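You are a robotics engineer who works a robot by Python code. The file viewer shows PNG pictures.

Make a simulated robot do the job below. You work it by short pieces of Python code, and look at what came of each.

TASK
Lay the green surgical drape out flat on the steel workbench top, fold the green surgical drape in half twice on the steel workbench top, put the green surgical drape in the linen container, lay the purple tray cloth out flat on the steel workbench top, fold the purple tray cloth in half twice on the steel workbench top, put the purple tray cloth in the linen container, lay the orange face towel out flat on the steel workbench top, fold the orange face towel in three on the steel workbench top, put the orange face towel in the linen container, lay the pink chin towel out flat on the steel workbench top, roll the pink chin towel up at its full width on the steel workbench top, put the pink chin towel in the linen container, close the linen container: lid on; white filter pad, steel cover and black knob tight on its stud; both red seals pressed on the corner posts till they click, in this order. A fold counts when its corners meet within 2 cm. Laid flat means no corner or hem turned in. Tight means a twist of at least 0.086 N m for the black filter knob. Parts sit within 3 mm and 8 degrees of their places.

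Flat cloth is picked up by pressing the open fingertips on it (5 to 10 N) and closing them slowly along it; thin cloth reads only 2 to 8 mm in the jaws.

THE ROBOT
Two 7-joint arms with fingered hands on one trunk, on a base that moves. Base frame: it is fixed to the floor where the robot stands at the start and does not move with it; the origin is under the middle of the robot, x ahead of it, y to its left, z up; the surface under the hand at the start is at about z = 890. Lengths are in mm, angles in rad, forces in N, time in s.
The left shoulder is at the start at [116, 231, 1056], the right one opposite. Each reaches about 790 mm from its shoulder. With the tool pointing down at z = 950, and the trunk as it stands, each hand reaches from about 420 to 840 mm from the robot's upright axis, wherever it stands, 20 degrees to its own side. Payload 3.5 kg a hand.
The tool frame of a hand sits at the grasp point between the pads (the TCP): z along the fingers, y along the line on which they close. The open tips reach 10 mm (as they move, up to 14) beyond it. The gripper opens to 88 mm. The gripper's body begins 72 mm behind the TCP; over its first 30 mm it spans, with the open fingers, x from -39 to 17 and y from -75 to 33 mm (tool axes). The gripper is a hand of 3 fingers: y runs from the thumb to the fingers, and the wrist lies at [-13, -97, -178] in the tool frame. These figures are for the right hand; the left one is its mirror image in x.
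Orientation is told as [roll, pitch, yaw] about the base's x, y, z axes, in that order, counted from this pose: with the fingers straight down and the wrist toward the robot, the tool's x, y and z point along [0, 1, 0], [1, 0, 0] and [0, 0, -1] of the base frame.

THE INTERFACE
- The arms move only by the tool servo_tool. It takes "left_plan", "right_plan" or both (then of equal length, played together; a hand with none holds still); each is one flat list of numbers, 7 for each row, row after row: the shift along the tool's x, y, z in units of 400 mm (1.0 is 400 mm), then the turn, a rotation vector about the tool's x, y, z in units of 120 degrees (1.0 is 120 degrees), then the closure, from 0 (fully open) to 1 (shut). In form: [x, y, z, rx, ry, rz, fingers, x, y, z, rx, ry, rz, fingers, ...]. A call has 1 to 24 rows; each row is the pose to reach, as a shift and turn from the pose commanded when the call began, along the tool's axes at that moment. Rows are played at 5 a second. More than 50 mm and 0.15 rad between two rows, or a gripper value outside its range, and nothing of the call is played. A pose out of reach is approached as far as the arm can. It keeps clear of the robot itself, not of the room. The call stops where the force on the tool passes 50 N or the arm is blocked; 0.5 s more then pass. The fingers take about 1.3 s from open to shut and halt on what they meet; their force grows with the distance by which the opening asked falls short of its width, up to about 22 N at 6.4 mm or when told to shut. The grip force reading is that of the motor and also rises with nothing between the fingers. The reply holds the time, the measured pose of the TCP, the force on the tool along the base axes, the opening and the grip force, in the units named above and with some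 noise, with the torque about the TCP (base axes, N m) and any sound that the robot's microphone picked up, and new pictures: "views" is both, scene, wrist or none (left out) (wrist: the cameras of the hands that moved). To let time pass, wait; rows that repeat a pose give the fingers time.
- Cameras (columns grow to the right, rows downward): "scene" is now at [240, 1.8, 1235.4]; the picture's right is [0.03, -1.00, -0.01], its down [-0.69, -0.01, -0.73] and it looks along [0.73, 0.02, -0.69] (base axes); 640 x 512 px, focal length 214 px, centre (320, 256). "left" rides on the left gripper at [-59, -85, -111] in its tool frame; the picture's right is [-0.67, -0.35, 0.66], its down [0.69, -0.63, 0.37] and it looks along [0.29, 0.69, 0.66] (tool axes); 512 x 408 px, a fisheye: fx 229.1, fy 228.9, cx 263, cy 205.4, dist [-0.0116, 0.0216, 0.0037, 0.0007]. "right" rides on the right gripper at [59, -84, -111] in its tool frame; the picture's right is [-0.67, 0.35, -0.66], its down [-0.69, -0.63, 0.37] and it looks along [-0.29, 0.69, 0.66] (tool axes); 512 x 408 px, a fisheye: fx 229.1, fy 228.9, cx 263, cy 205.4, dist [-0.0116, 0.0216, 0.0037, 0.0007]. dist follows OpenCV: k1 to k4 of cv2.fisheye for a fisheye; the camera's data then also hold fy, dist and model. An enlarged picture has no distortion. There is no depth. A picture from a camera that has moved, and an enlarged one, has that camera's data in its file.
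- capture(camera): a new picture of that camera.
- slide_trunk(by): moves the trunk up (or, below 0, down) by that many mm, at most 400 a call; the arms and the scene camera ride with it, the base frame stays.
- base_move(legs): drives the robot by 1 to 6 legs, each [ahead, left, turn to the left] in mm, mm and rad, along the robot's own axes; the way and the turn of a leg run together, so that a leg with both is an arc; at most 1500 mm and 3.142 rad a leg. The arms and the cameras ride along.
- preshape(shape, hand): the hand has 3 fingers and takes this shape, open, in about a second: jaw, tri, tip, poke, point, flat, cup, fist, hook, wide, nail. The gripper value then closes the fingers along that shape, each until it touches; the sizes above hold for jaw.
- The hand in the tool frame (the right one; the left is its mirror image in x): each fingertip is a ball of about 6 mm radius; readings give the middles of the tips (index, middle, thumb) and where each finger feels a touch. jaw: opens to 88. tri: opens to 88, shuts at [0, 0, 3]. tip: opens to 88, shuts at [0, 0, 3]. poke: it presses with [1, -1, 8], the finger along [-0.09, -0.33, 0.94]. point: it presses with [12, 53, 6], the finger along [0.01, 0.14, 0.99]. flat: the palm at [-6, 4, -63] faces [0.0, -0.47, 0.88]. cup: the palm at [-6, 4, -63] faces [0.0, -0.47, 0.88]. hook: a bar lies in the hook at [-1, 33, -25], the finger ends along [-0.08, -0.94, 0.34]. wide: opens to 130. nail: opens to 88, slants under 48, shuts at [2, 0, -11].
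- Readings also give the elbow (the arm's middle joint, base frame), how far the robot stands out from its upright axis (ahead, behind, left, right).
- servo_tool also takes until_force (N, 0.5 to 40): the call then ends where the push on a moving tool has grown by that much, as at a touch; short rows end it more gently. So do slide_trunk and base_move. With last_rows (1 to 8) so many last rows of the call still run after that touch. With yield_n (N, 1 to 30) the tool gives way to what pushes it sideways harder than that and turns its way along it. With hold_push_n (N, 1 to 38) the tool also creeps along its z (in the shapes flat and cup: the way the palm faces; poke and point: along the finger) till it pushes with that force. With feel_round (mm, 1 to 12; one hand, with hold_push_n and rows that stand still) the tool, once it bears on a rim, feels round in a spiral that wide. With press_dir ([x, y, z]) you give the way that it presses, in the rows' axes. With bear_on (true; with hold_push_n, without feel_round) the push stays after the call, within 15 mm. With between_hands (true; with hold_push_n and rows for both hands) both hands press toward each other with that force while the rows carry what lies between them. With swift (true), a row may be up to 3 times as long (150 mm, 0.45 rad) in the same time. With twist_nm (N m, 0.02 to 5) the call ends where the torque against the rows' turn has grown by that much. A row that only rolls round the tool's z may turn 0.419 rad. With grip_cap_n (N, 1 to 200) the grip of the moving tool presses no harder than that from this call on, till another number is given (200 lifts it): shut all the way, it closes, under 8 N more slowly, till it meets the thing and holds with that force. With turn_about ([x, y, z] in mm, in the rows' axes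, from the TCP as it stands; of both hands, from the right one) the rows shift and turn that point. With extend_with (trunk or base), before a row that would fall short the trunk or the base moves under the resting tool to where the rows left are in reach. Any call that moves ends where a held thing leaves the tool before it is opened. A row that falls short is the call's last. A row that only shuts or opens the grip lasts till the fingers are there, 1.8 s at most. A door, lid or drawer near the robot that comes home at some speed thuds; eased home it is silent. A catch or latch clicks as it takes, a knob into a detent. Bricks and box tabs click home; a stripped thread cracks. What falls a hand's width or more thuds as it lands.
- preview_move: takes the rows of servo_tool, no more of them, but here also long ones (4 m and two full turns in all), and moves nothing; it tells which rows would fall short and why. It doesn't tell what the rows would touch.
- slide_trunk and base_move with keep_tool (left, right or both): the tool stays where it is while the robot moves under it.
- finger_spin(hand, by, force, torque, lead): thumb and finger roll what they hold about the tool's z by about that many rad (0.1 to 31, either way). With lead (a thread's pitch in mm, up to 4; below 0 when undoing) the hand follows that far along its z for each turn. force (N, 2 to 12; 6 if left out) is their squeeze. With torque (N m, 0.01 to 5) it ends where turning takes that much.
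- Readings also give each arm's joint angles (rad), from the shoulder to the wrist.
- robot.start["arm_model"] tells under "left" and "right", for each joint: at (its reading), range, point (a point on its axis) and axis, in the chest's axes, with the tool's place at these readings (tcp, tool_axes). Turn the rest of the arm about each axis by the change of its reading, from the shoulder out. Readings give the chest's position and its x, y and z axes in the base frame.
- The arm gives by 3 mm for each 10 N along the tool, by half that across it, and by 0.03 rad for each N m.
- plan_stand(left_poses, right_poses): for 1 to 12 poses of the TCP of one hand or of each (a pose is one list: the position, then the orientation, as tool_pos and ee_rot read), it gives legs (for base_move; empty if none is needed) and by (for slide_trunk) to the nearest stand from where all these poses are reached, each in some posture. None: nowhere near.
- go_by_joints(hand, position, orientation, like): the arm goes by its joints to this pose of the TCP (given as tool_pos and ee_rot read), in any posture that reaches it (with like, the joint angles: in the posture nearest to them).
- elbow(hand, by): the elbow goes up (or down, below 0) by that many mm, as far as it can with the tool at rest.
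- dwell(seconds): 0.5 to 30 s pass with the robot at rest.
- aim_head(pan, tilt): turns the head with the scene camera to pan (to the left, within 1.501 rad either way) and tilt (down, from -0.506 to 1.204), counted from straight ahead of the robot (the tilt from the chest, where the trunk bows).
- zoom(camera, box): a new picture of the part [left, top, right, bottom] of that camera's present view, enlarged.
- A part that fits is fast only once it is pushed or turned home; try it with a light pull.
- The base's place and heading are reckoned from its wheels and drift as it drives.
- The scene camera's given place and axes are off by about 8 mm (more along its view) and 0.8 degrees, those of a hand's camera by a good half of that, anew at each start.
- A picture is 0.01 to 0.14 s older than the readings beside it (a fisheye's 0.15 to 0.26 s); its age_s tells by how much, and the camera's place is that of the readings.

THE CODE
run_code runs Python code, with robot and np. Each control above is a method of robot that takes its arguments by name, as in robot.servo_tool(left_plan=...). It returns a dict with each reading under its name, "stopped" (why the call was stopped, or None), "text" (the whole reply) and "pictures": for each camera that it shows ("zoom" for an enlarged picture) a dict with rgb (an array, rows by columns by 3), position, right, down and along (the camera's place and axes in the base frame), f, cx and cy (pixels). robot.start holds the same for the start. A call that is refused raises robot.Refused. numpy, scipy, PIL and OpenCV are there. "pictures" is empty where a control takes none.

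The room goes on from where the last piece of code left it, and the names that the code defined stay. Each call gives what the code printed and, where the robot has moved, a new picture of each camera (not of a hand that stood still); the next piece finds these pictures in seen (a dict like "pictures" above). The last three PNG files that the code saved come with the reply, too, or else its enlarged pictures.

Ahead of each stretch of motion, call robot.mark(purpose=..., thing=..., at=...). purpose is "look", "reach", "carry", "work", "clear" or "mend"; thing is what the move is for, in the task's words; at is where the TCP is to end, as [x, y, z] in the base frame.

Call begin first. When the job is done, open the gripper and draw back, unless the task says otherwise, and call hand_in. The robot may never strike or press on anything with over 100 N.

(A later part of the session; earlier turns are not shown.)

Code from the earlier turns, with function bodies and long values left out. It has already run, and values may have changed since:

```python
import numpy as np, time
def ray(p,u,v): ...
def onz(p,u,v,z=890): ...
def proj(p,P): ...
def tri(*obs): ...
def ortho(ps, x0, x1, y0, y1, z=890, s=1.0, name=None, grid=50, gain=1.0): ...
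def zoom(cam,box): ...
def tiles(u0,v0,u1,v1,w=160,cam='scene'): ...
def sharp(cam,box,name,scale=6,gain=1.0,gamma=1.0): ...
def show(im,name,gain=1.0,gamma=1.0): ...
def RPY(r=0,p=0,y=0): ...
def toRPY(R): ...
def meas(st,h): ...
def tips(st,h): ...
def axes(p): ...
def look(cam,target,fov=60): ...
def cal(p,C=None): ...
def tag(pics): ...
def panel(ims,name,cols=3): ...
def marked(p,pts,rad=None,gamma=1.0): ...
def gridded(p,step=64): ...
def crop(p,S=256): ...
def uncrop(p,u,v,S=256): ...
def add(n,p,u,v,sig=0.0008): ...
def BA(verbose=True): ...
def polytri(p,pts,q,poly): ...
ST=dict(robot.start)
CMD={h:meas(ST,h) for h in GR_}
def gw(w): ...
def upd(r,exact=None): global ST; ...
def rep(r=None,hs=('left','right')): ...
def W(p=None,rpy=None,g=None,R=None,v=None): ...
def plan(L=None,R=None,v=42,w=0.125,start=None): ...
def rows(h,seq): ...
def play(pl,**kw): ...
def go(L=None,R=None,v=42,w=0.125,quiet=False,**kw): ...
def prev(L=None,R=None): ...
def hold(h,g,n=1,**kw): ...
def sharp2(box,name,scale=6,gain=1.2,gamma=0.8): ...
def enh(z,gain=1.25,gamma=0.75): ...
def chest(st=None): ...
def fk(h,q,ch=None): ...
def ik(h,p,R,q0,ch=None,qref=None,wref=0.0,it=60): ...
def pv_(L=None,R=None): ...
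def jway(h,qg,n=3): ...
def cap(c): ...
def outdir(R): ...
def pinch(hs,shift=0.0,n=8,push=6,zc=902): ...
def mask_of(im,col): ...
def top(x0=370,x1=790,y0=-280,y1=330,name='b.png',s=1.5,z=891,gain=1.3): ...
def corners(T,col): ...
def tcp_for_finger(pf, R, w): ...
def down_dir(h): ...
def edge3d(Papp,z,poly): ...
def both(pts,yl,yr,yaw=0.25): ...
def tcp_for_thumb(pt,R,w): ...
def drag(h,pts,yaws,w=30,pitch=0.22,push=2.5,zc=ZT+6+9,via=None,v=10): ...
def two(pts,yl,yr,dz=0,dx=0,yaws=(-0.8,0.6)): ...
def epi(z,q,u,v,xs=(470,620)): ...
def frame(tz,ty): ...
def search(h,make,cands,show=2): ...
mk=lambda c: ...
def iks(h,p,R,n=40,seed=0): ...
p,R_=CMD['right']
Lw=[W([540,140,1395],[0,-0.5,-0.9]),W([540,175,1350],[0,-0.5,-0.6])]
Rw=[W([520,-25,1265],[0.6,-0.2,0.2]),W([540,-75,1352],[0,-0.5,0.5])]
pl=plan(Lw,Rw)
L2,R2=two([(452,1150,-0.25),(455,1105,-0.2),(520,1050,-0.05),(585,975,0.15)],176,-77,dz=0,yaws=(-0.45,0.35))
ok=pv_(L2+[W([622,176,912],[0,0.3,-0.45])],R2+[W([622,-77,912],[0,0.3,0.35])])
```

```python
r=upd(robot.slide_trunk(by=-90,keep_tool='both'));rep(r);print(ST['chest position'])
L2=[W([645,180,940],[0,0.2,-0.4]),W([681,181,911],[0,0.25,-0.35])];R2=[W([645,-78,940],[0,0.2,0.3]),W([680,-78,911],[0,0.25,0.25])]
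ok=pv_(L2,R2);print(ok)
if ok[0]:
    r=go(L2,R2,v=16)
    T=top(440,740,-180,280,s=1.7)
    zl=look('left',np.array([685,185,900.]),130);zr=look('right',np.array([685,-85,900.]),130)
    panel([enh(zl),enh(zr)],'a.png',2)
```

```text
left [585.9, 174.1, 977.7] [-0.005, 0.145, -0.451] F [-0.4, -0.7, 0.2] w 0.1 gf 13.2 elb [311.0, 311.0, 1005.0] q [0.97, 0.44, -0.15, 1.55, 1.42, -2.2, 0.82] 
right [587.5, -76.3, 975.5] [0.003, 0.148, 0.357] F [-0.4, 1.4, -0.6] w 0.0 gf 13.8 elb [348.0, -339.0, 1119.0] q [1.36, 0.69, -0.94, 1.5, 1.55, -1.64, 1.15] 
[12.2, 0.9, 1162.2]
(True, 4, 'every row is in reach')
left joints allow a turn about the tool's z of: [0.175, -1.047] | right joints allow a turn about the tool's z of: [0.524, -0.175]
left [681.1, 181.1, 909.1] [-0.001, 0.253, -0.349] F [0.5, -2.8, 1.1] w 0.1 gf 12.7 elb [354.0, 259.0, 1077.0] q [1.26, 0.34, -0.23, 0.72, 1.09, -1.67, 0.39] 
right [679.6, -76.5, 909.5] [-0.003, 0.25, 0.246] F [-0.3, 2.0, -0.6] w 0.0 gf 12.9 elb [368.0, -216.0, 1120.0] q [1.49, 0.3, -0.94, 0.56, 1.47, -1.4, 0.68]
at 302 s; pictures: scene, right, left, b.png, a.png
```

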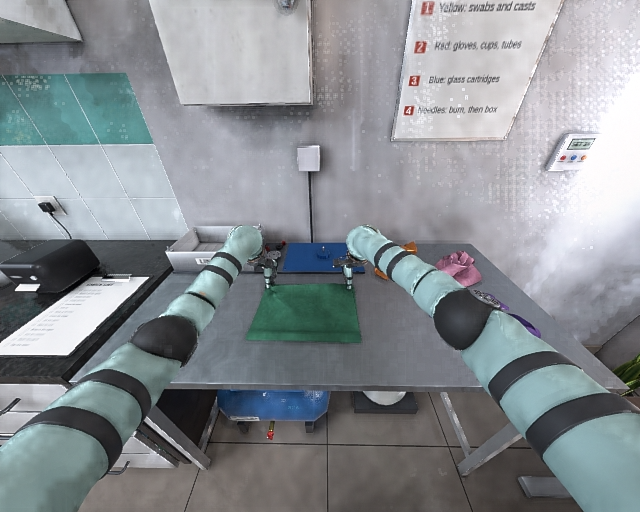

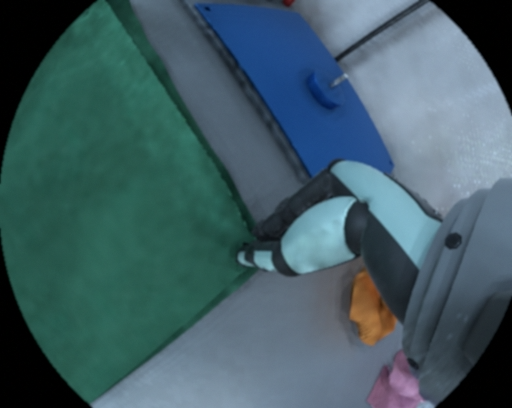

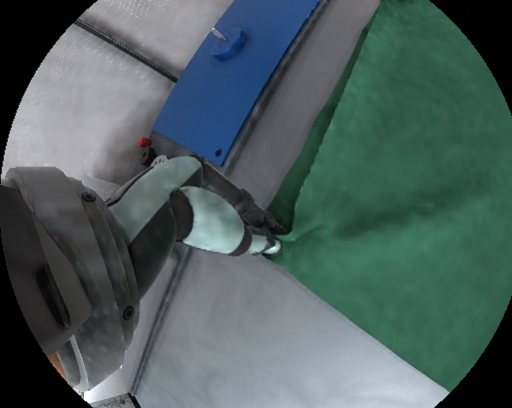

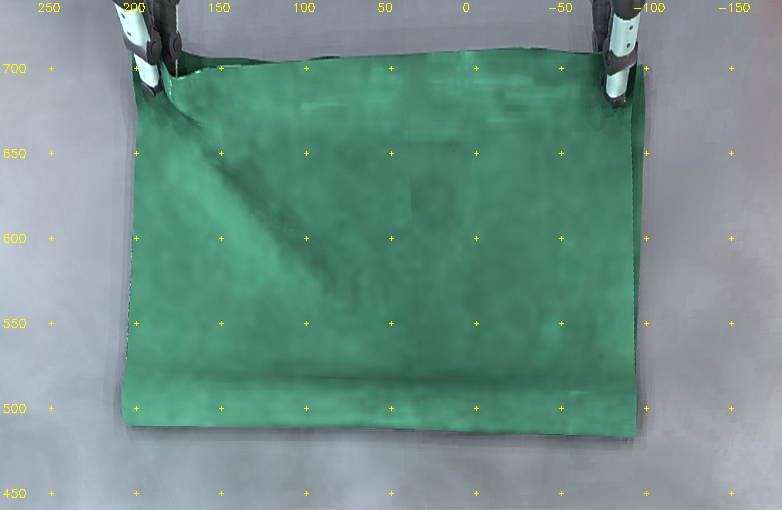

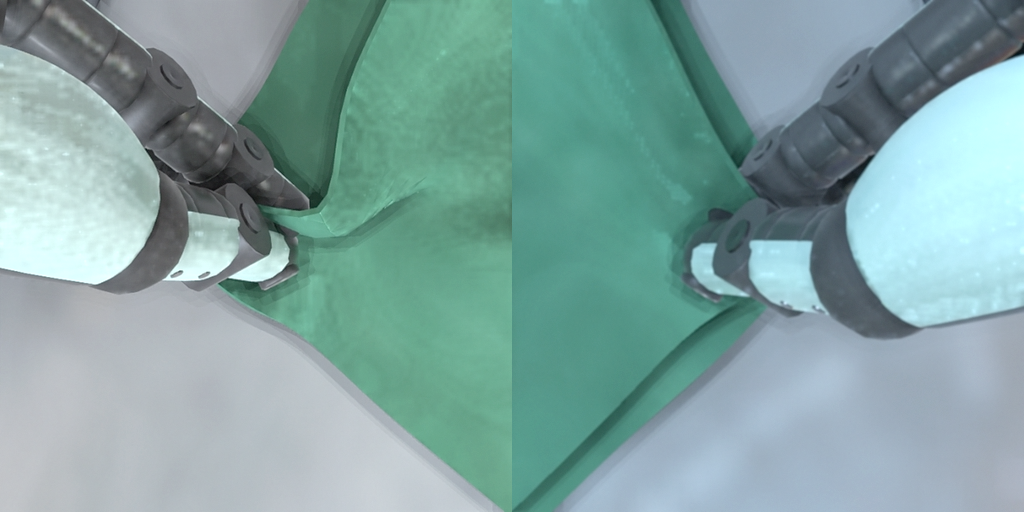

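```python
pL,pR=CMD['left'][0].copy(),CMD['right'][0].copy()
r=go([W(pL+[6,0,0])],[W(pR+[5,-2,0])],v=10,quiet=True)
robot.mark(purpose='clear',thing='green surgical drape',at=(pR+[15,-8,30]).tolist())
r=go([W(pL+[14,0,5],g=gw(22)),W(),W()],[W(pR+[13,-2,5],g=gw(22)),W(),W()],quiet=True)
r=go([W(pL+[20,6,18]),W(pL+[14,10,32],[0,0.05,-0.35])],[W(pR+[19,-7,18]),W(pR+[13,-10,32],[0,0.05,0.25])],v=14)
T=top(440,740,-180,280,s=1.7)
zl=look('left',np.array([695,190,900.]),110);zr=look('right',np.array([695,-88,900.]),110)
panel([enh(zl),enh(zr)],'a.png',2)
```

```text
left joints allow a turn about the tool's z of: [0.524, -1.396] | right joints allow a turn about the tool's z of: [1.047, -0.698]
left [693.1, 190.8, 940.1] [0.004, 0.053, -0.345] F [0.8, 0.3, -0.6] w 22.4 gf 0.2 elb [339.0, 290.0, 1050.0] q [1.16, 0.41, -0.2, 0.98, 1.08, -1.6, 0.4] 
right [687.9, -90.8, 940.1] [-0.005, 0.052, 0.244] F [-0.1, 0.3, 0.5] w 20.5 gf 0.2 elb [363.0, -285.0, 1120.0] q [1.42, 0.52, -1.02, 0.98, 1.38, -1.29, 0.87]
at 306 s; pictures: scene, right, left, b.png, a.png
```

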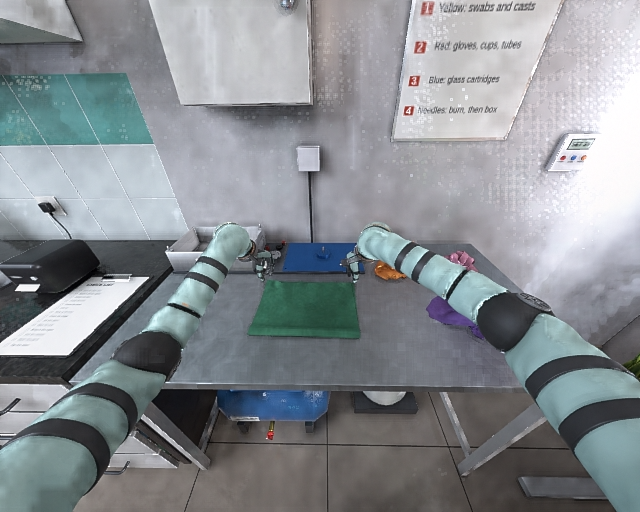

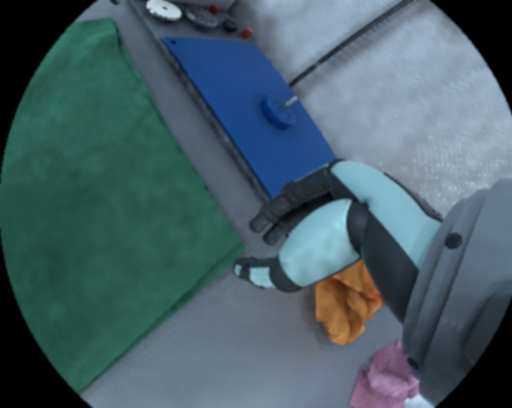

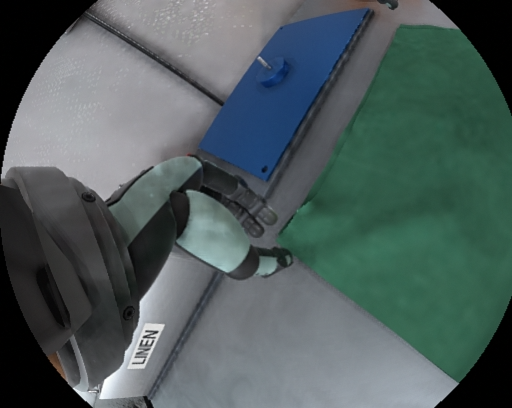

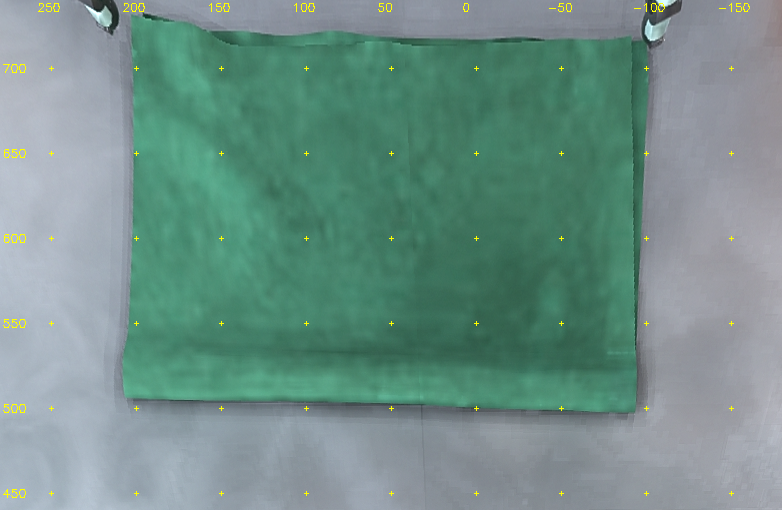

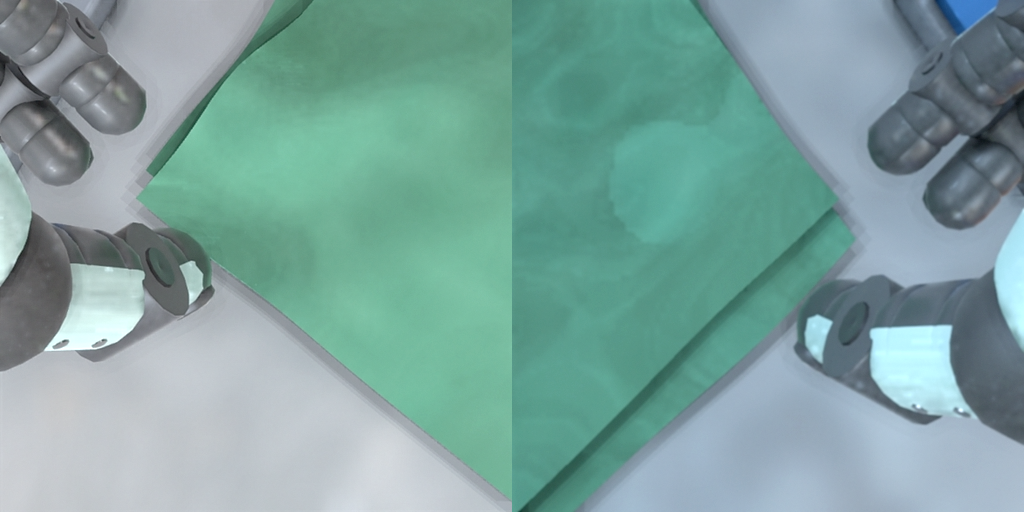

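```python
def spin(h,path,zc,w=78,push=5,other=None,via=None):
    """press the open hand on the cloth at path[0]=(x,y,yaw) and carry it flat through the path"""
    key,ok_='L' if h=='left' else 'R','R' if h=='left' else 'L'
    ws=[W([x,y,zc],[0,-0.012,a]) for x,y,a in path]
    ap=(via or [])+[W(ws[0]['p']+[0,0,22],R=ws[0]['R'],g=gw(w)),W(ws[0]['p'],v=14)]
    ok=pv_(**{key:ap+ws[1:]})
    if not ok[0]: print(ok);return None
    go(**{key:ap,ok_:other},quiet=True)
    pl=plan(**{key:ws[1:]},v=16,w=0.085);pl[h]=[(CMD[h][0],CMD[h][1],gw(w))]*4+pl[h]
    r=play(pl,hold_push_n=push);rep(r,[h]);return r
robot.mark(purpose='work',thing='green surgical drape',at=[511,25,905])
r=spin('right',[(610,54,-0.25),(570,45,-0.1),(560,35,0.55),(550,28,1.15),(530,25,1.33),(513,25,1.33)],zc=905,other=[W([560,270,1000],[0,-0.3,-0.3]),W([440,280,990],[0,-0.4,-0.4])])
T=top(330,740,-180,240,s=1.6);c0=corners(T,'green')
```

```text
right joints allow a turn about the tool's z of: [2.094, -1.222]
right [513.0, 22.5, 901.3] [0.0, -0.013, 1.338] F [0.7, -0.1, 3.9] w 79.3 gf 0.1 elb [345.0, -314.0, 1079.0] q [1.26, 0.59, -1.08, 1.5, 1.74, -1.14, 0.01] 
{'NL': [388.0, 154.0], 'NR': [348.0, -57.0], 'FL': [680.0, 109.0], 'FR': [659.0, -5.0]} area 48823
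at 316 s; pictures: scene, right, left, b.png
```

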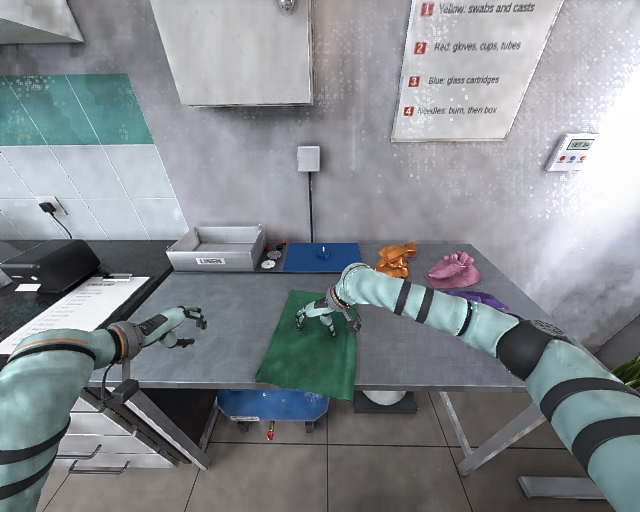

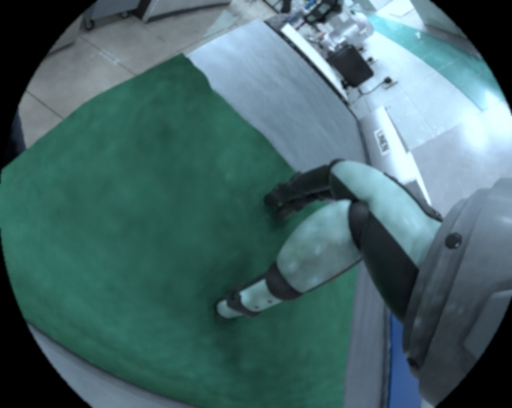

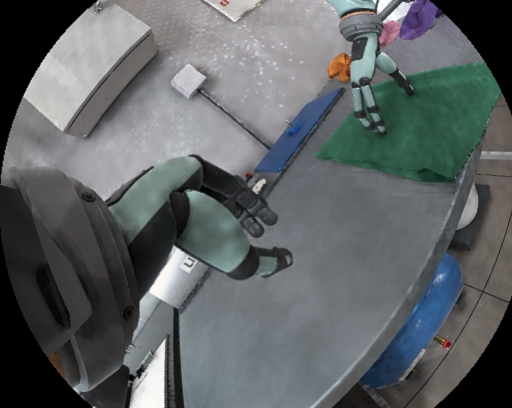

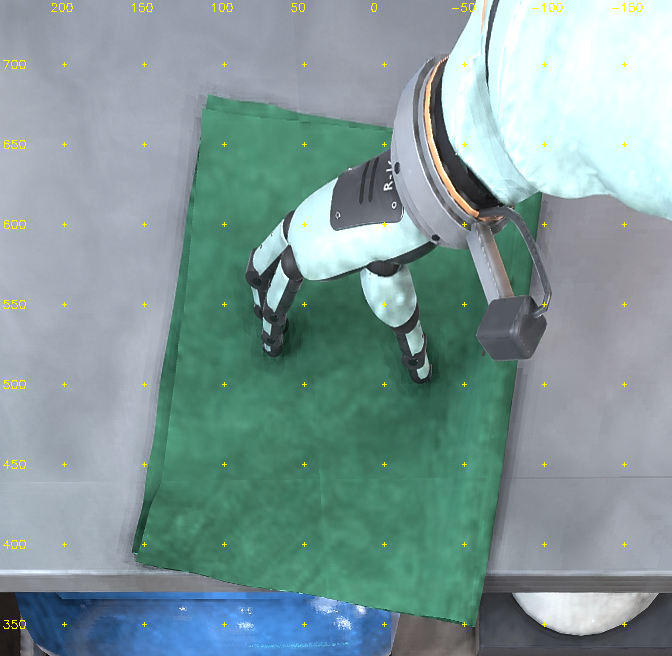

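```python
p,R_=CMD['right']
r=go(R=[W(p+[-7,0,0],[0,-0.012,1.53])],v=6,w=0.05,hold_push_n=5)
T=top(330,740,-180,240,s=1.6);c0=corners(T,'green')
```

```text
right joints allow a turn about the tool's z of: [2.269, -1.222]
right [505.9, 24.1, 900.6] [0.003, -0.011, 1.529] F [-0.2, -0.2, 5.0] w 75.3 gf 0.1 elb [345.0, -308.0, 1072.0] q [1.26, 0.56, -1.04, 1.43, 1.91, -1.23, -0.23] 
{'NL': [359.0, 132.0], 'NR': [355.0, -78.0], 'FL': [658.0, 128.0], 'FR': [592.0, -62.0]} area 50863
at 318 s; pictures: scene, right, b.png
```

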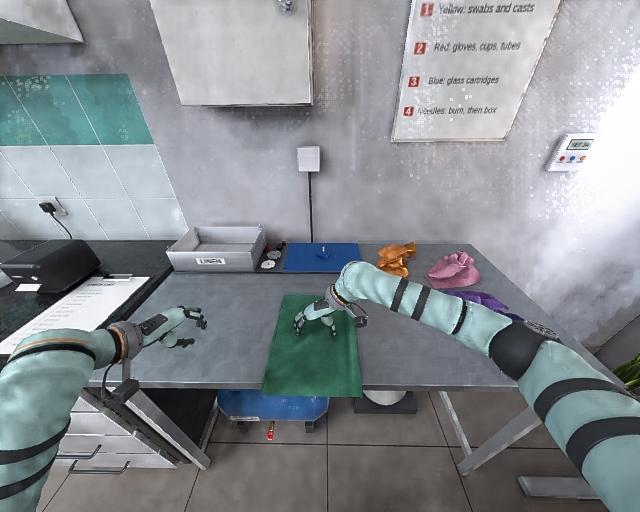

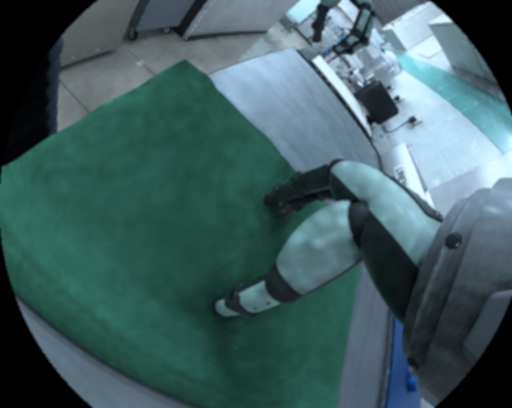

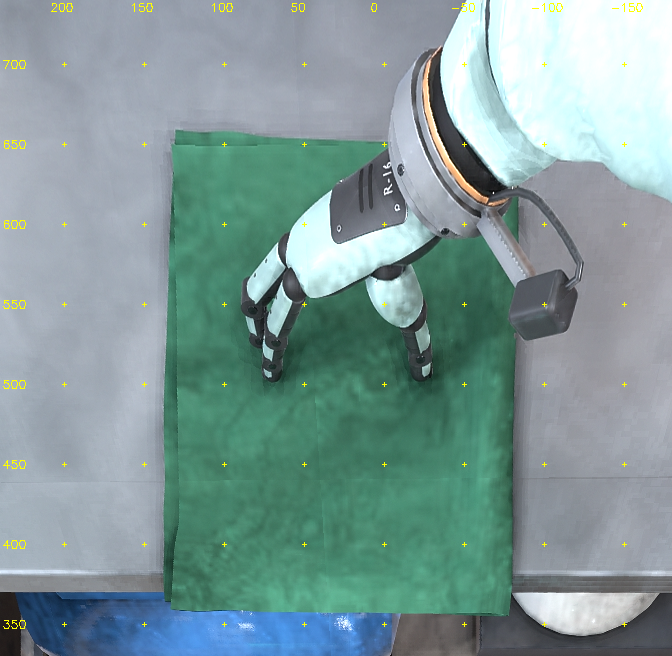

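```python
p,R_=CMD['right']
def edge_ws(y,yaw,x=371.,z=892.,pitch=-0.8,w=26):
    R=RPY(0,pitch,yaw);d=np.array([np.cos(yaw),np.sin(yaw),0]);P=np.array([x,y,z])
    return [W(P-d*32+[0,0,40],[0,pitch+0.25,yaw],g=gw(w)),W(P-d*28+[0,0,1],R=R,g=gw(w)),W(P,v=12)]
for yl_,yr_ in ((-0.4,0.4),(-0.25,0.25),(-0.6,0.6)):
    Lw=[W(),W([400,190,975],[0,-0.45,yl_])]+edge_ws(118,yl_)
    Rw=[W(p+[0,0,30]),W([420,-60,970],[0,-0.3,0.7],g=gw(40))]+edge_ws(-62,yr_)
    L2=[W([385,118,940],[0,-0.6,yl_]),W([500,118,1010],[0,-0.2,yl_]),W([635,118,915],[0,0.25,yl_])];R2=[W([385,-62,940],[0,-0.6,yr_]),W([500,-62,1010],[0,-0.2,yr_]),W([635,-62,915],[0,0.25,yr_])]
    ok=pv_(Lw,Rw);ok2=pv_(Lw+L2,Rw+R2);print(yl_,ok,ok2)
    if ok[0] and ok2[0]: break
if ok[0] and ok2[0]:
    robot.mark(purpose='reach',thing='green surgical drape',at=[371,-62,892])
    r=go(Lw,Rw)
    zl=look('left',np.array([371,118,890.]),120);zr=look('right',np.array([371,-62,890.]),120)
    panel([enh(zl),enh(zr)],'a.png',2)
```

```text
-0.4 (False, 17, 'left hand would fall short: row 7, 8, 9, 10, 11, 12, 13, 14, 15, 16, 17 (row 7: joint 4 at its end (1 is at the shoulder); short by 10.0 mm and 0.0 rad; another posture of the arm reaches the last pose; with extend_with the robot ') (False, 26, 'left hand would fall short: row 7, 8, 9, 10, 11, 12, 13, 14, 15, 16, 17, 18 (row 7: joint 4 at its end (1 is at the shoulder); short by 29.0 mm and 0.0 rad; another posture of the arm reaches the last pose; with extend_with the ro')
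-0.25 (False, 18, 'left hand would fall short: row 6, 7, 8, 9, 10, 11, 12, 13, 14, 15, 16, 17, 18 (row 6: joint 4 at its end (1 is at the shoulder); short by 10.0 mm and 0.017 rad; another posture of the arm reaches the last pose; with extend_with t') (False, 27, 'left hand would fall short: row 5, 6, 7, 8, 9, 10, 11, 12, 13, 14, 15, 16, 17, 18 (row 5: joint 4 at its end (1 is at the shoulder); short by 9.0 mm and 0.017 rad; another posture of the arm reaches the last pose; with extend_with')
-0.6 (False, 17, 'left hand would fall short: row 10, 11, 12, 13, 14 (row 10: joint 4 at its end (1 is at the shoulder); short by 30.0 mm and 0.035 rad; another posture of the arm reaches the last pose; with extend_with the robot looks for a place ') (False, 26, 'left hand would fall short: row 9, 10, 11, 12, 13, 17 (row 9: joint 4 at its end (1 is at the shoulder); short by 41.0 mm and 0.035 rad; another posture of the arm reaches the last pose; with extend_with the robot looks for a plac')
at 318 s; pictures: scene
```

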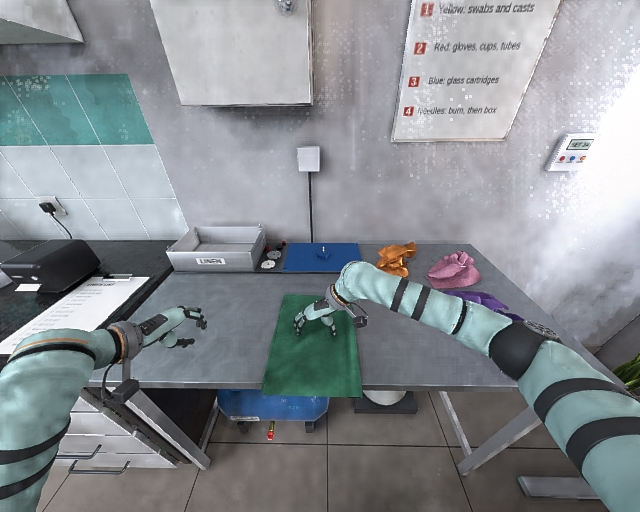

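```python
robot.mark(purpose='reach',thing='green surgical drape',at=[371,-62,892])
r=upd(robot.slide_trunk(by=90));rep(r);print(ST['chest position'])
for yl_,yr_ in ((-0.4,0.4),(-0.25,0.25),(-0.6,0.6)):
    Lw=[W([420,200,985],[0,-0.45,yl_])]+edge_ws(118,yl_)
    Rw=[W([420,-60,970],[0,-0.3,0.7],g=gw(40))]+edge_ws(-62,yr_)
    L2=[W([385,118,940],[0,-0.6,yl_]),W([500,118,1010],[0,-0.2,yl_]),W([640,118,915],[0,0.2,yl_])];R2=[W([385,-62,940],[0,-0.6,yr_]),W([500,-62,1010],[0,-0.2,yr_]),W([640,-62,915],[0,0.2,yr_])]
    ok=pv_(Lw,Rw);ok2=pv_(Lw+L2,Rw+R2);print(yl_,ok,ok2)
    if ok[0] and ok2[0]: break
if ok[0] and ok2[0]:
    r=go(Lw,Rw)
    zl=look('left',np.array([371,118,890.]),120);zr=look('right',np.array([371,-62,890.]),120)
    panel([enh(zl),enh(zr)],'a.png',2)
```

```text
left [438.8, 280.3, 1076.1] [-0.001, -0.391, -0.397] F [0.7, 0.0, -0.5] w 22.5 gf 0.1 elb [70.0, 515.0, 1136.0] q [0.11, 1.17, -0.05, 2.29, 1.16, -1.01, 0.7] 
right [507.0, 25.0, 988.5] [0.008, -0.011, 1.531] F [-0.8, -0.8, 0.3] w 77.2 gf 0.1 elb [318.0, -284.0, 1148.0] q [1.14, 0.44, -0.93, 1.26, 1.89, -1.35, -0.31] 
[-13.3, 1.2, 1254.7]
-0.4 (True, 16, 'every row is in reach') (True, 26, 'every row is in reach')
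left joints allow a turn about the tool's z of: [3.84, -0.524] | right joints allow a turn about the tool's z of: [0.349, -2.793]
left [372.9, 117.8, 894.3] [0.001, -0.802, -0.402] F [-0.6, -0.8, -0.1] w 26.8 gf 0.0 elb [-61.0, 328.0, 976.0] q [-0.3, 0.35, -0.46, 2.05, -0.24, -0.17, 0.48] 
right [371.0, -61.9, 892.1] [0.005, -0.803, 0.395] F [0.5, 0.3, -0.6] w 22.9 gf 2.6 elb [-26.0, -334.0, 968.0] q [-0.18, 0.37, -0.68, 2.01, -0.87, -0.39, 1.23]
at 325 s; pictures: scene, right, left, a.png
```

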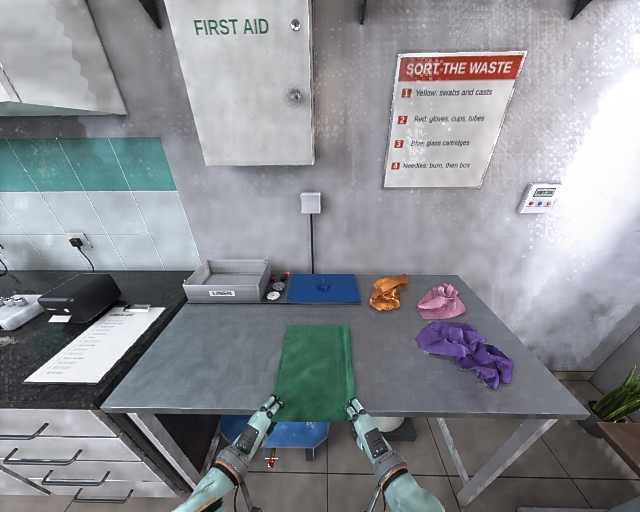

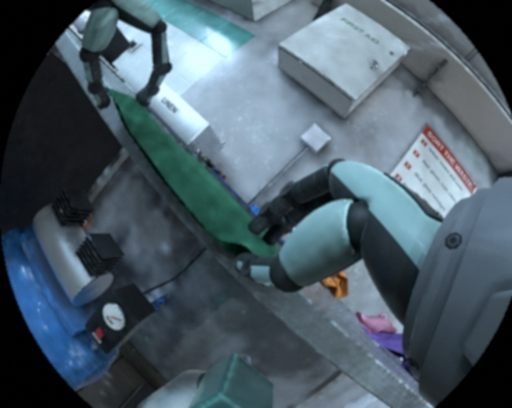

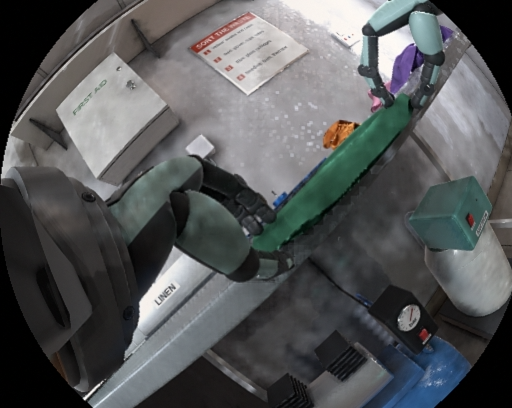

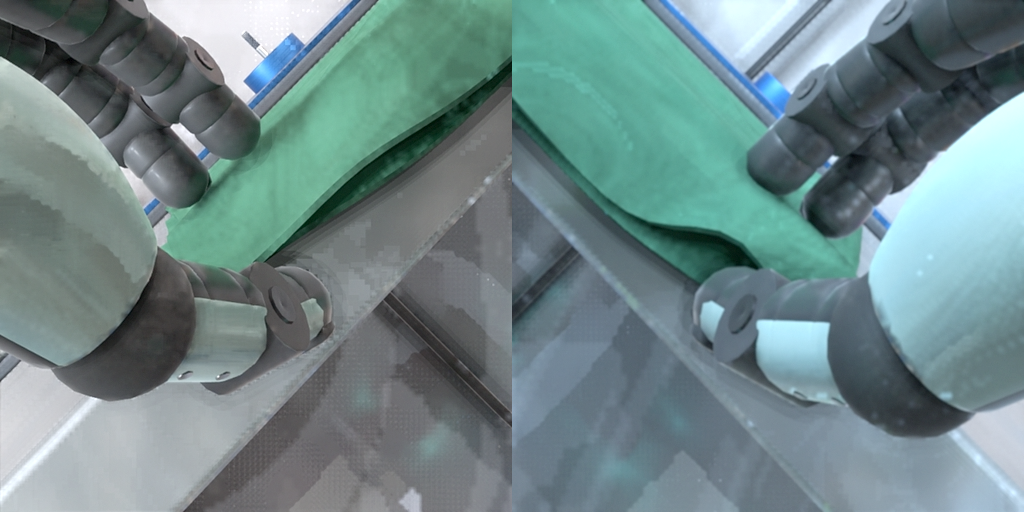

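```python
T=top(330,450,-110,170,s=3.5)
for y in (-35,-15,10):
    m=mask_of(T['im'],'green');c=int((T['y1']-y)*T['s']);r_=np.nonzero(m[:,c])[0].max();x=T['x1']-r_/T['s']
    print(y,x,edge3d([x,y,891],zr,[(0,105),(60,165),(130,232),(188,284),(200,296)]))
for y in (95,70):
    c=int((T['y1']-y)*T['s']);r_=np.nonzero(m[:,c])[0].max();x=T['x1']-r_/T['s']
    print(y,x,edge3d([x,y,891],zl,[(250,262),(300,220),(370,155),(440,105),(510,60)]),edge3d([x,y,891],zl,[(280,248),(350,205),(430,150),(510,85)])[0])
print(tips(ST,'left'),tips(ST,'right'))
```

```text
-35 358.8571428571429 (array([365.2, -35.9, 876.1]), [0.0, 0.0])
-15 356.8571428571429 (array([363.5, -15.9, 875.8]), [0.5, 0.5])
10 357.1428571428571 (array([369.9,  -1.3, 872.1]), [12.5, 12.5])
95 357.42857142857144 (array([359. ,  95.6, 887.3]), [0.0, 0.0]) [361.2  96.5 882.3]
70 357.1428571428571 (array([360.8,  71.1, 882.4]), [0.1, 0.1]) [362.6  71.5 878.2]
[[385.7 106.7 906.3]
 [391.  120.2 906. ]
 [361.  123.5 877.7]] [[379.4 -53.2 900.2]
 [386.2 -65.9 902. ]
 [363.1 -64.6 881.8]]
at 325 s; pictures: b.png
```

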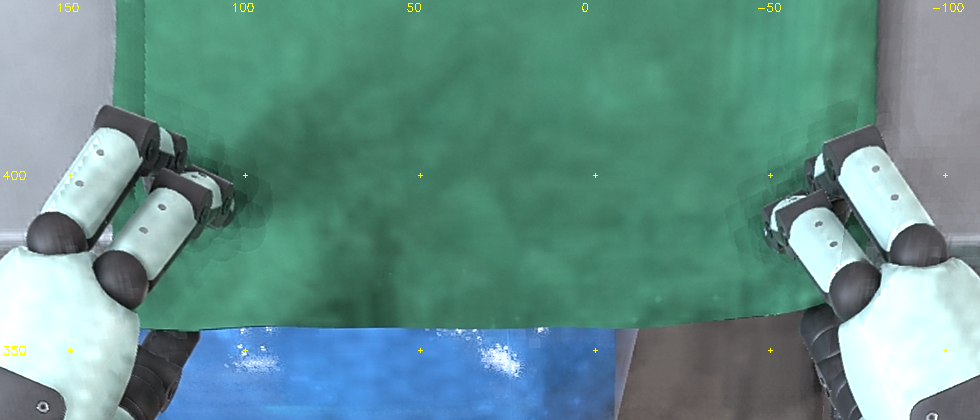

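```python
def scoop(y,yaw,xe=370.,pitch=-0.8,z0=864,zf=885,start=True):
    R=RPY(0,pitch,yaw);t=np.tan(yaw)
    f=lambda x,z,w:W(tcp_for_thumb([x,y+(x-xe)*t,z],R,w),R=R,g=gw(w),v=14)
    return [f(xe-20,z0+2,46),f(xe+1,z0,46),f(xe,z0+11,28),f(xe-1,zf-1,12)]
Lw=scoop(119,-0.4);Rw=scoop(-63,0.4)
ok=pv_(Lw,Rw);print(ok)
if ok[0]:
    r=go(Lw,Rw)
    zl=look('left',np.array([371,118,890.]),120);zr=look('right',np.array([371,-62,890.]),120)
    panel([enh(zl),enh(zr)],'a.png',2)
```

```text
(True, 7, 'every row is in reach')
left joints allow a turn about the tool's z of: [3.84, -0.349] | right joints allow a turn about the tool's z of: [0.349, -2.793]
left [375.5, 116.8, 894.7] [0.003, -0.802, -0.402] F [-0.3, -0.3, -0.2] w 14.1 gf 10.5 elb [-57.0, 327.0, 974.0] q [-0.29, 0.34, -0.46, 2.05, -0.23, -0.18, 0.48] 
right [375.5, -61.0, 893.8] [0.003, -0.802, 0.396] F [0.1, 0.8, 0.9] w 18.8 gf 13.0 elb [-19.0, -334.0, 967.0] q [-0.16, 0.37, -0.68, 2.0, -0.84, -0.4, 1.21]
at 327 s; pictures: scene, right, left, a.png
```

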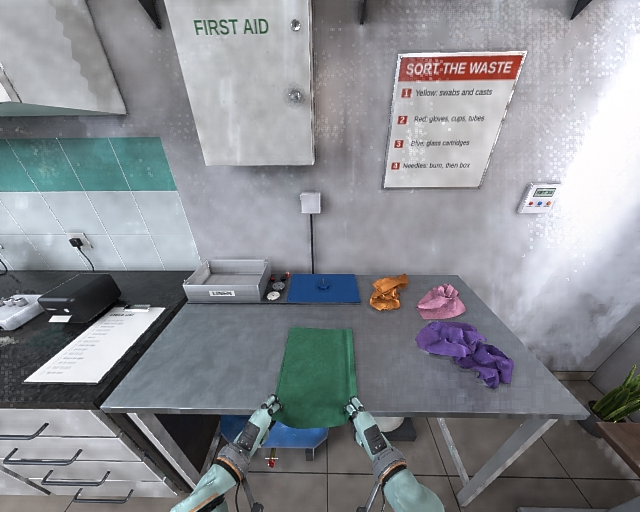

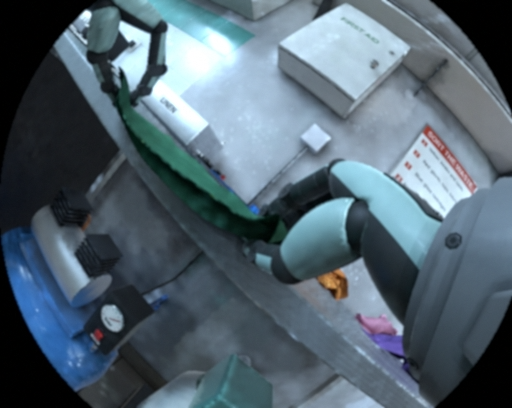

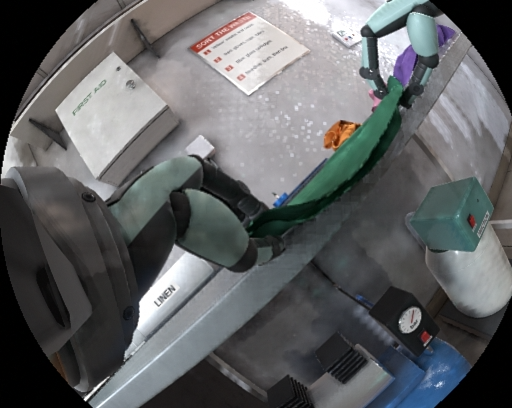

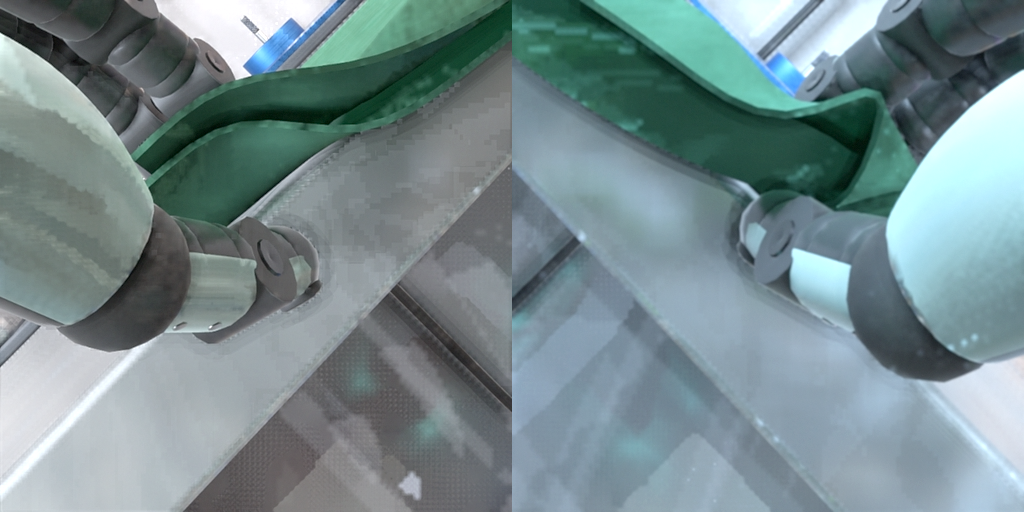

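```python
pL,pR=CMD['left'][0].copy(),CMD['right'][0].copy()
r=go([W(pL+[-5,1,0],g=gw(6)),W(g=1.0),W()],[W(pR+[-5,-1,0],g=gw(6)),W(g=1.0),W()],quiet=True);r=hold(['left','right'],1.0,n=2)
L2,R2=two([(382,935,-0.65),(430,985,-0.4),(500,1005,-0.15),(580,955,0.1)],117,-61,yaws=(-0.4,0.4))
robot.mark(purpose='work',thing='green surgical drape',at=[620,-61,913])
r=go(L2,R2,v=22)
T=top(440,700,-130,190,s=2.2)
zl=look('left',np.array([620,125,900.]),150);zr=look('right',np.array([620,-70,900.]),150)
panel([enh(zl),enh(zr)],'a.png',2)
```

```text
left joints allow a turn about the tool's z of: [3.84, -0.524] | right joints allow a turn about the tool's z of: [0.349, -2.793]
left [370.9, 115.6, 897.7] [0.003, -0.809, -0.405] F [1.0, 0.3, 3.9] w 3.7 gf 13.2 elb [-63.0, 329.0, 973.0] q [-0.31, 0.35, -0.46, 2.06, -0.24, -0.17, 0.48] 
right [370.5, -62.7, 896.5] [0.003, -0.806, 0.398] F [0.4, 0.1, 5.1] w 0.0 gf 13.0 elb [-24.0, -334.0, 969.0] q [-0.18, 0.37, -0.68, 2.02, -0.85, -0.4, 1.21] 
left joints allow a turn about the tool's z of: [1.222, -1.745] | right joints allow a turn about the tool's z of: [1.571, -1.047]
left [579.3, 117.7, 958.3] [0.0, 0.097, -0.399] F [0.0, -0.7, 0.2] w 3.5 gf 12.6 elb [268.0, 294.0, 1073.0] q [0.82, 0.35, -0.41, 1.38, 1.04, -1.65, 0.66] 
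right [578.9, -62.8, 954.7] [0.001, 0.1, 0.401] F [-0.5, 1.1, 0.2] w 0.0 gf 12.9 elb [285.0, -270.0, 1084.0] q [0.9, 0.3, -0.55, 1.3, 1.02, -1.59, 0.77]
at 334 s; pictures: scene, right, left, b.png, a.png
```

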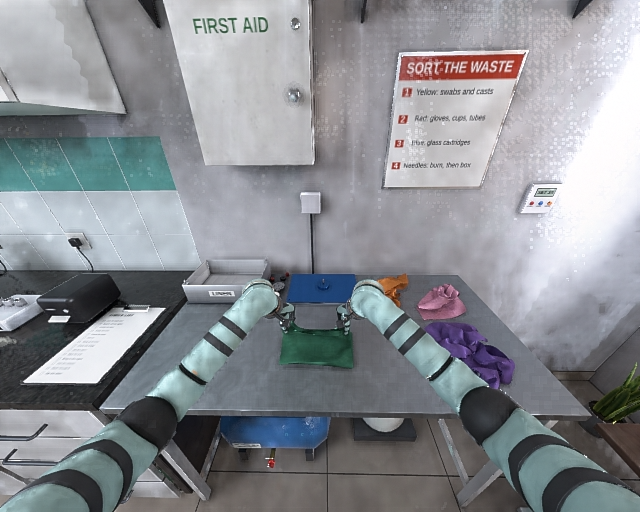

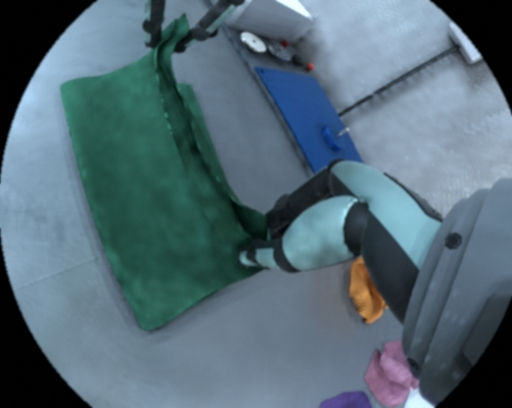

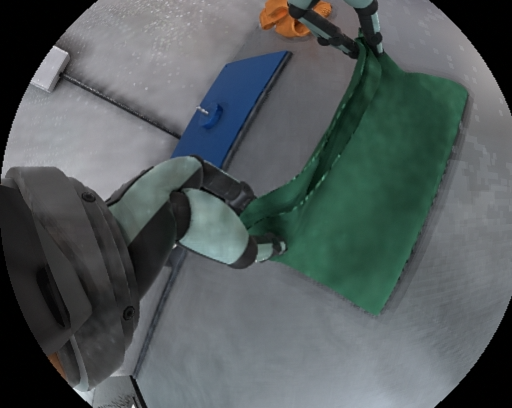

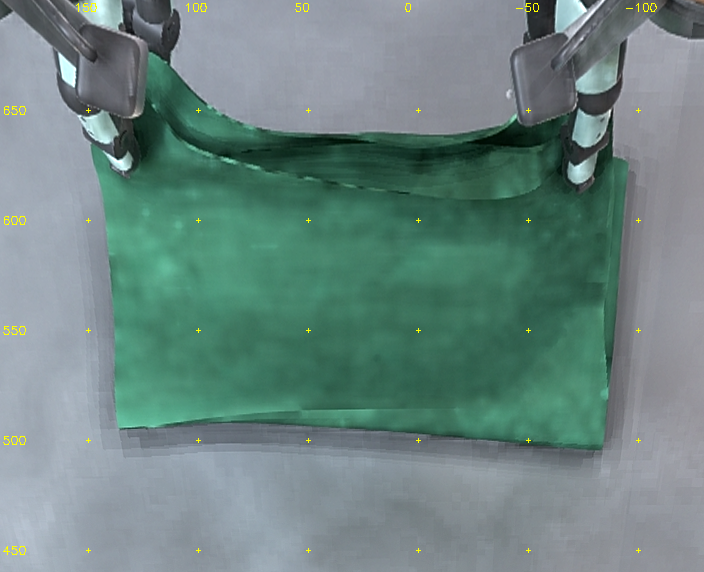

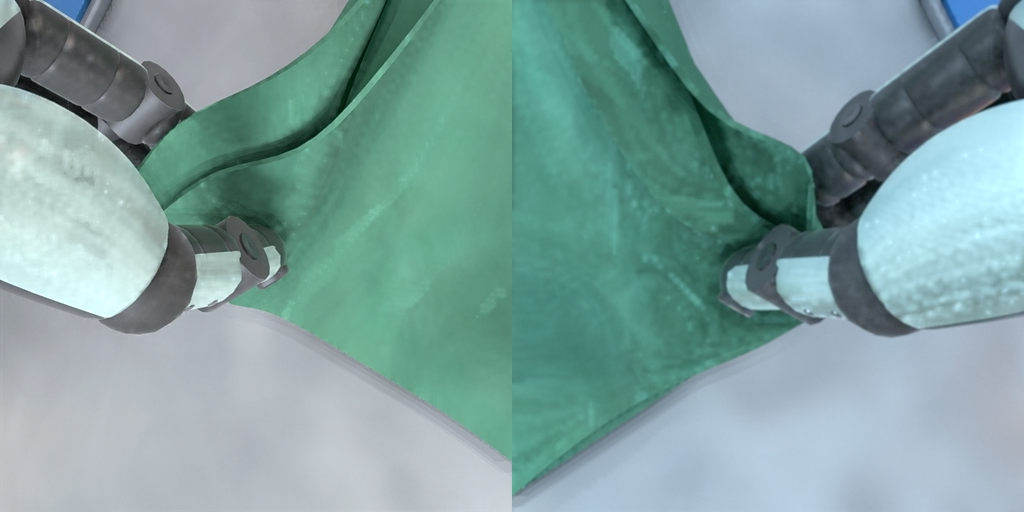

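```python
L2,R2=two([(530,1005,-0.05),(478,1016,-0.1),(484,1008,-0.1),(545,996,0.1),(588,952,0.25),(603,922,0.35)],116,-66,yaws=(-0.35,0.35))
for w_ in L2[-3:]: w_['p'][0]+=4
ok=pv_(L2,R2);print(ok)
if ok[0]:
    r=go(L2,R2,v=20)
    T=top(440,700,-130,190,s=2.2)
    zl=look('left',np.array([620,125,900.]),150);zr=look('right',np.array([620,-70,900.]),150)
    panel([enh(zl),enh(zr)],'a.png',2)
```

```text
(True, 9, 'every row is in reach')
left joints allow a turn about the tool's z of: [0.349, -0.873] | right joints allow a turn about the tool's z of: [0.698, -0.349]
left [608.2, 115.4, 924.0] [0.004, 0.344, -0.347] F [-0.3, -1.6, 0.4] w 3.5 gf 12.5 elb [311.0, 242.0, 1127.0] q [1.07, 0.23, -0.44, 0.8, 1.09, -1.63, 0.57] 
right [603.2, -67.0, 921.9] [0.007, 0.346, 0.348] F [-0.5, 1.5, 0.5] w 0.0 gf 13.2 elb [317.0, -209.0, 1135.0] q [1.13, 0.16, -0.53, 0.72, 1.1, -1.57, 0.63]
at 338 s; pictures: scene, right, left, b.png, a.png
```

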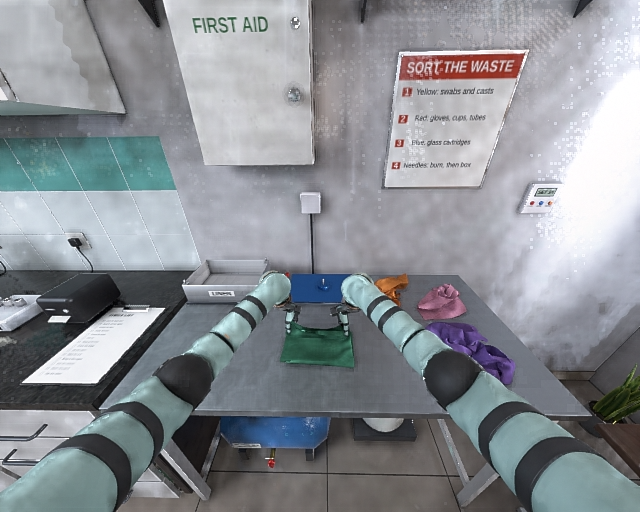

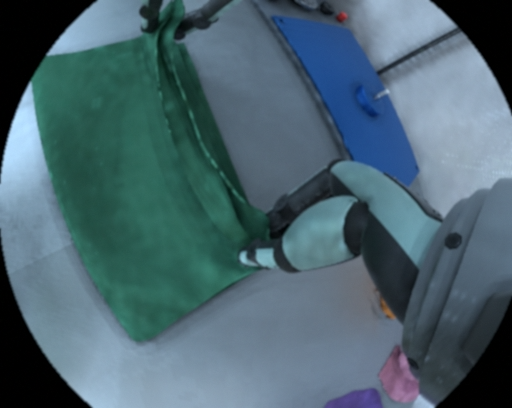

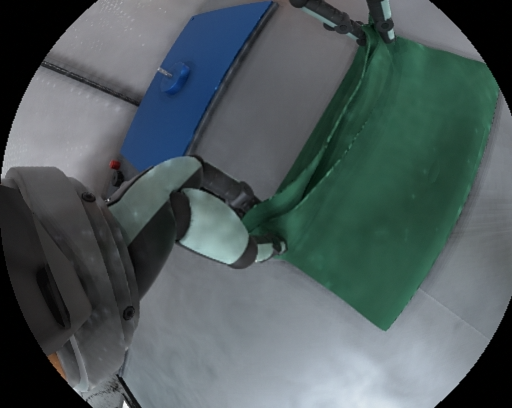

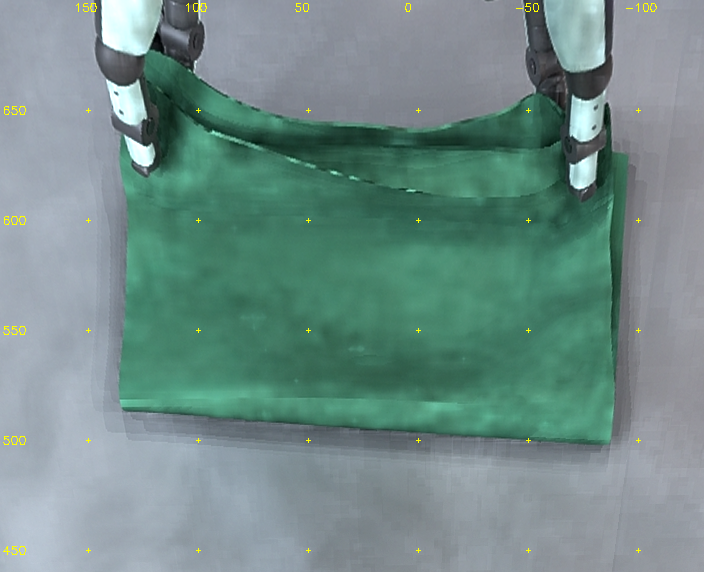

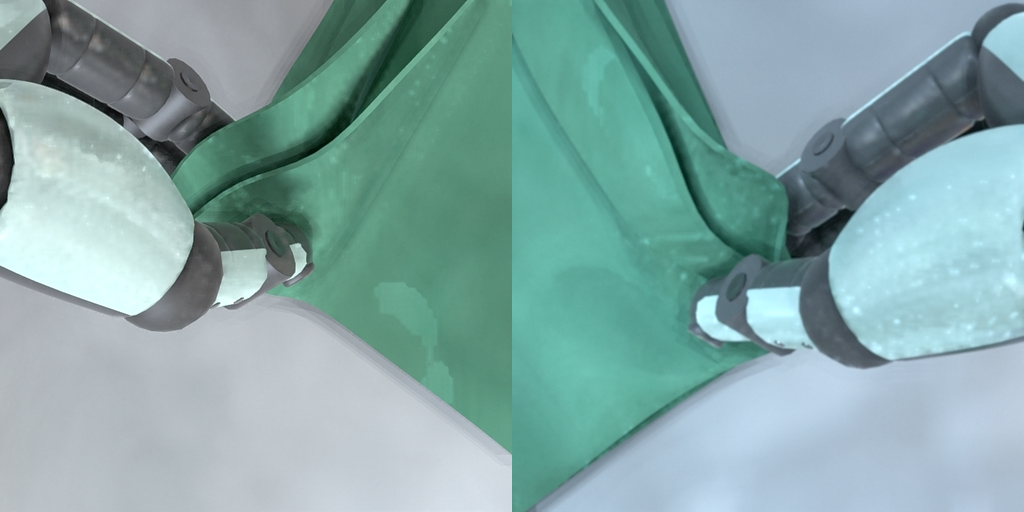

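```python
pL,pR=CMD['left'][0].copy(),CMD['right'][0].copy()
r=go([W(pL+[4,0,-6])],[W(pR+[4,-2,-5])],v=10,quiet=True)
robot.mark(purpose='clear',thing='green surgical drape',at=(pR+[15,-8,30]).tolist())
r=go([W(pL+[12,0,-2],[0,0.2,-0.35],g=gw(22)),W(),W()],[W(pR+[12,-2,-1],[0,0.2,0.35],g=gw(22)),W(),W()],quiet=True)
r=go([W(pL+[26,2,4],[0,0.1,-0.35]),W(pL+[20,12,30],[0,0.0,-0.35])],[W(pR+[26,-4,5],[0,0.1,0.35]),W(pR+[20,-14,31],[0,0.0,0.35])],v=12)
T=top(440,700,-130,190,s=2.2)
zl=look('left',np.array([625,115,900.]),140);zr=look('right',np.array([620,-70,900.]),140)
panel([enh(zl),enh(zr)],'a.png',2)
```

```text
left joints allow a turn about the tool's z of: [0.698, -1.396] | right joints allow a turn about the tool's z of: [1.222, -0.698] | stopped in row 5 (right hand): the held thing left the tool; the commanded pose is now the measured one
left [631.6, 123.6, 936.6] [-0.001, 0.042, -0.352] F [-0.3, 0.3, 0.1] w 20.4 gf 0.0 elb [289.0, 283.0, 1091.0] q [0.92, 0.33, -0.44, 1.09, 0.95, -1.36, 0.52] 
right [627.7, -76.0, 938.9] [0.0, 0.043, 0.354] F [-0.5, 0.1, -0.7] w 21.8 gf 0.0 elb [297.0, -263.0, 1101.0] q [0.97, 0.28, -0.55, 1.06, 0.94, -1.35, 0.63]
at 342 s; pictures: scene, right, left, b.png, a.png
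```

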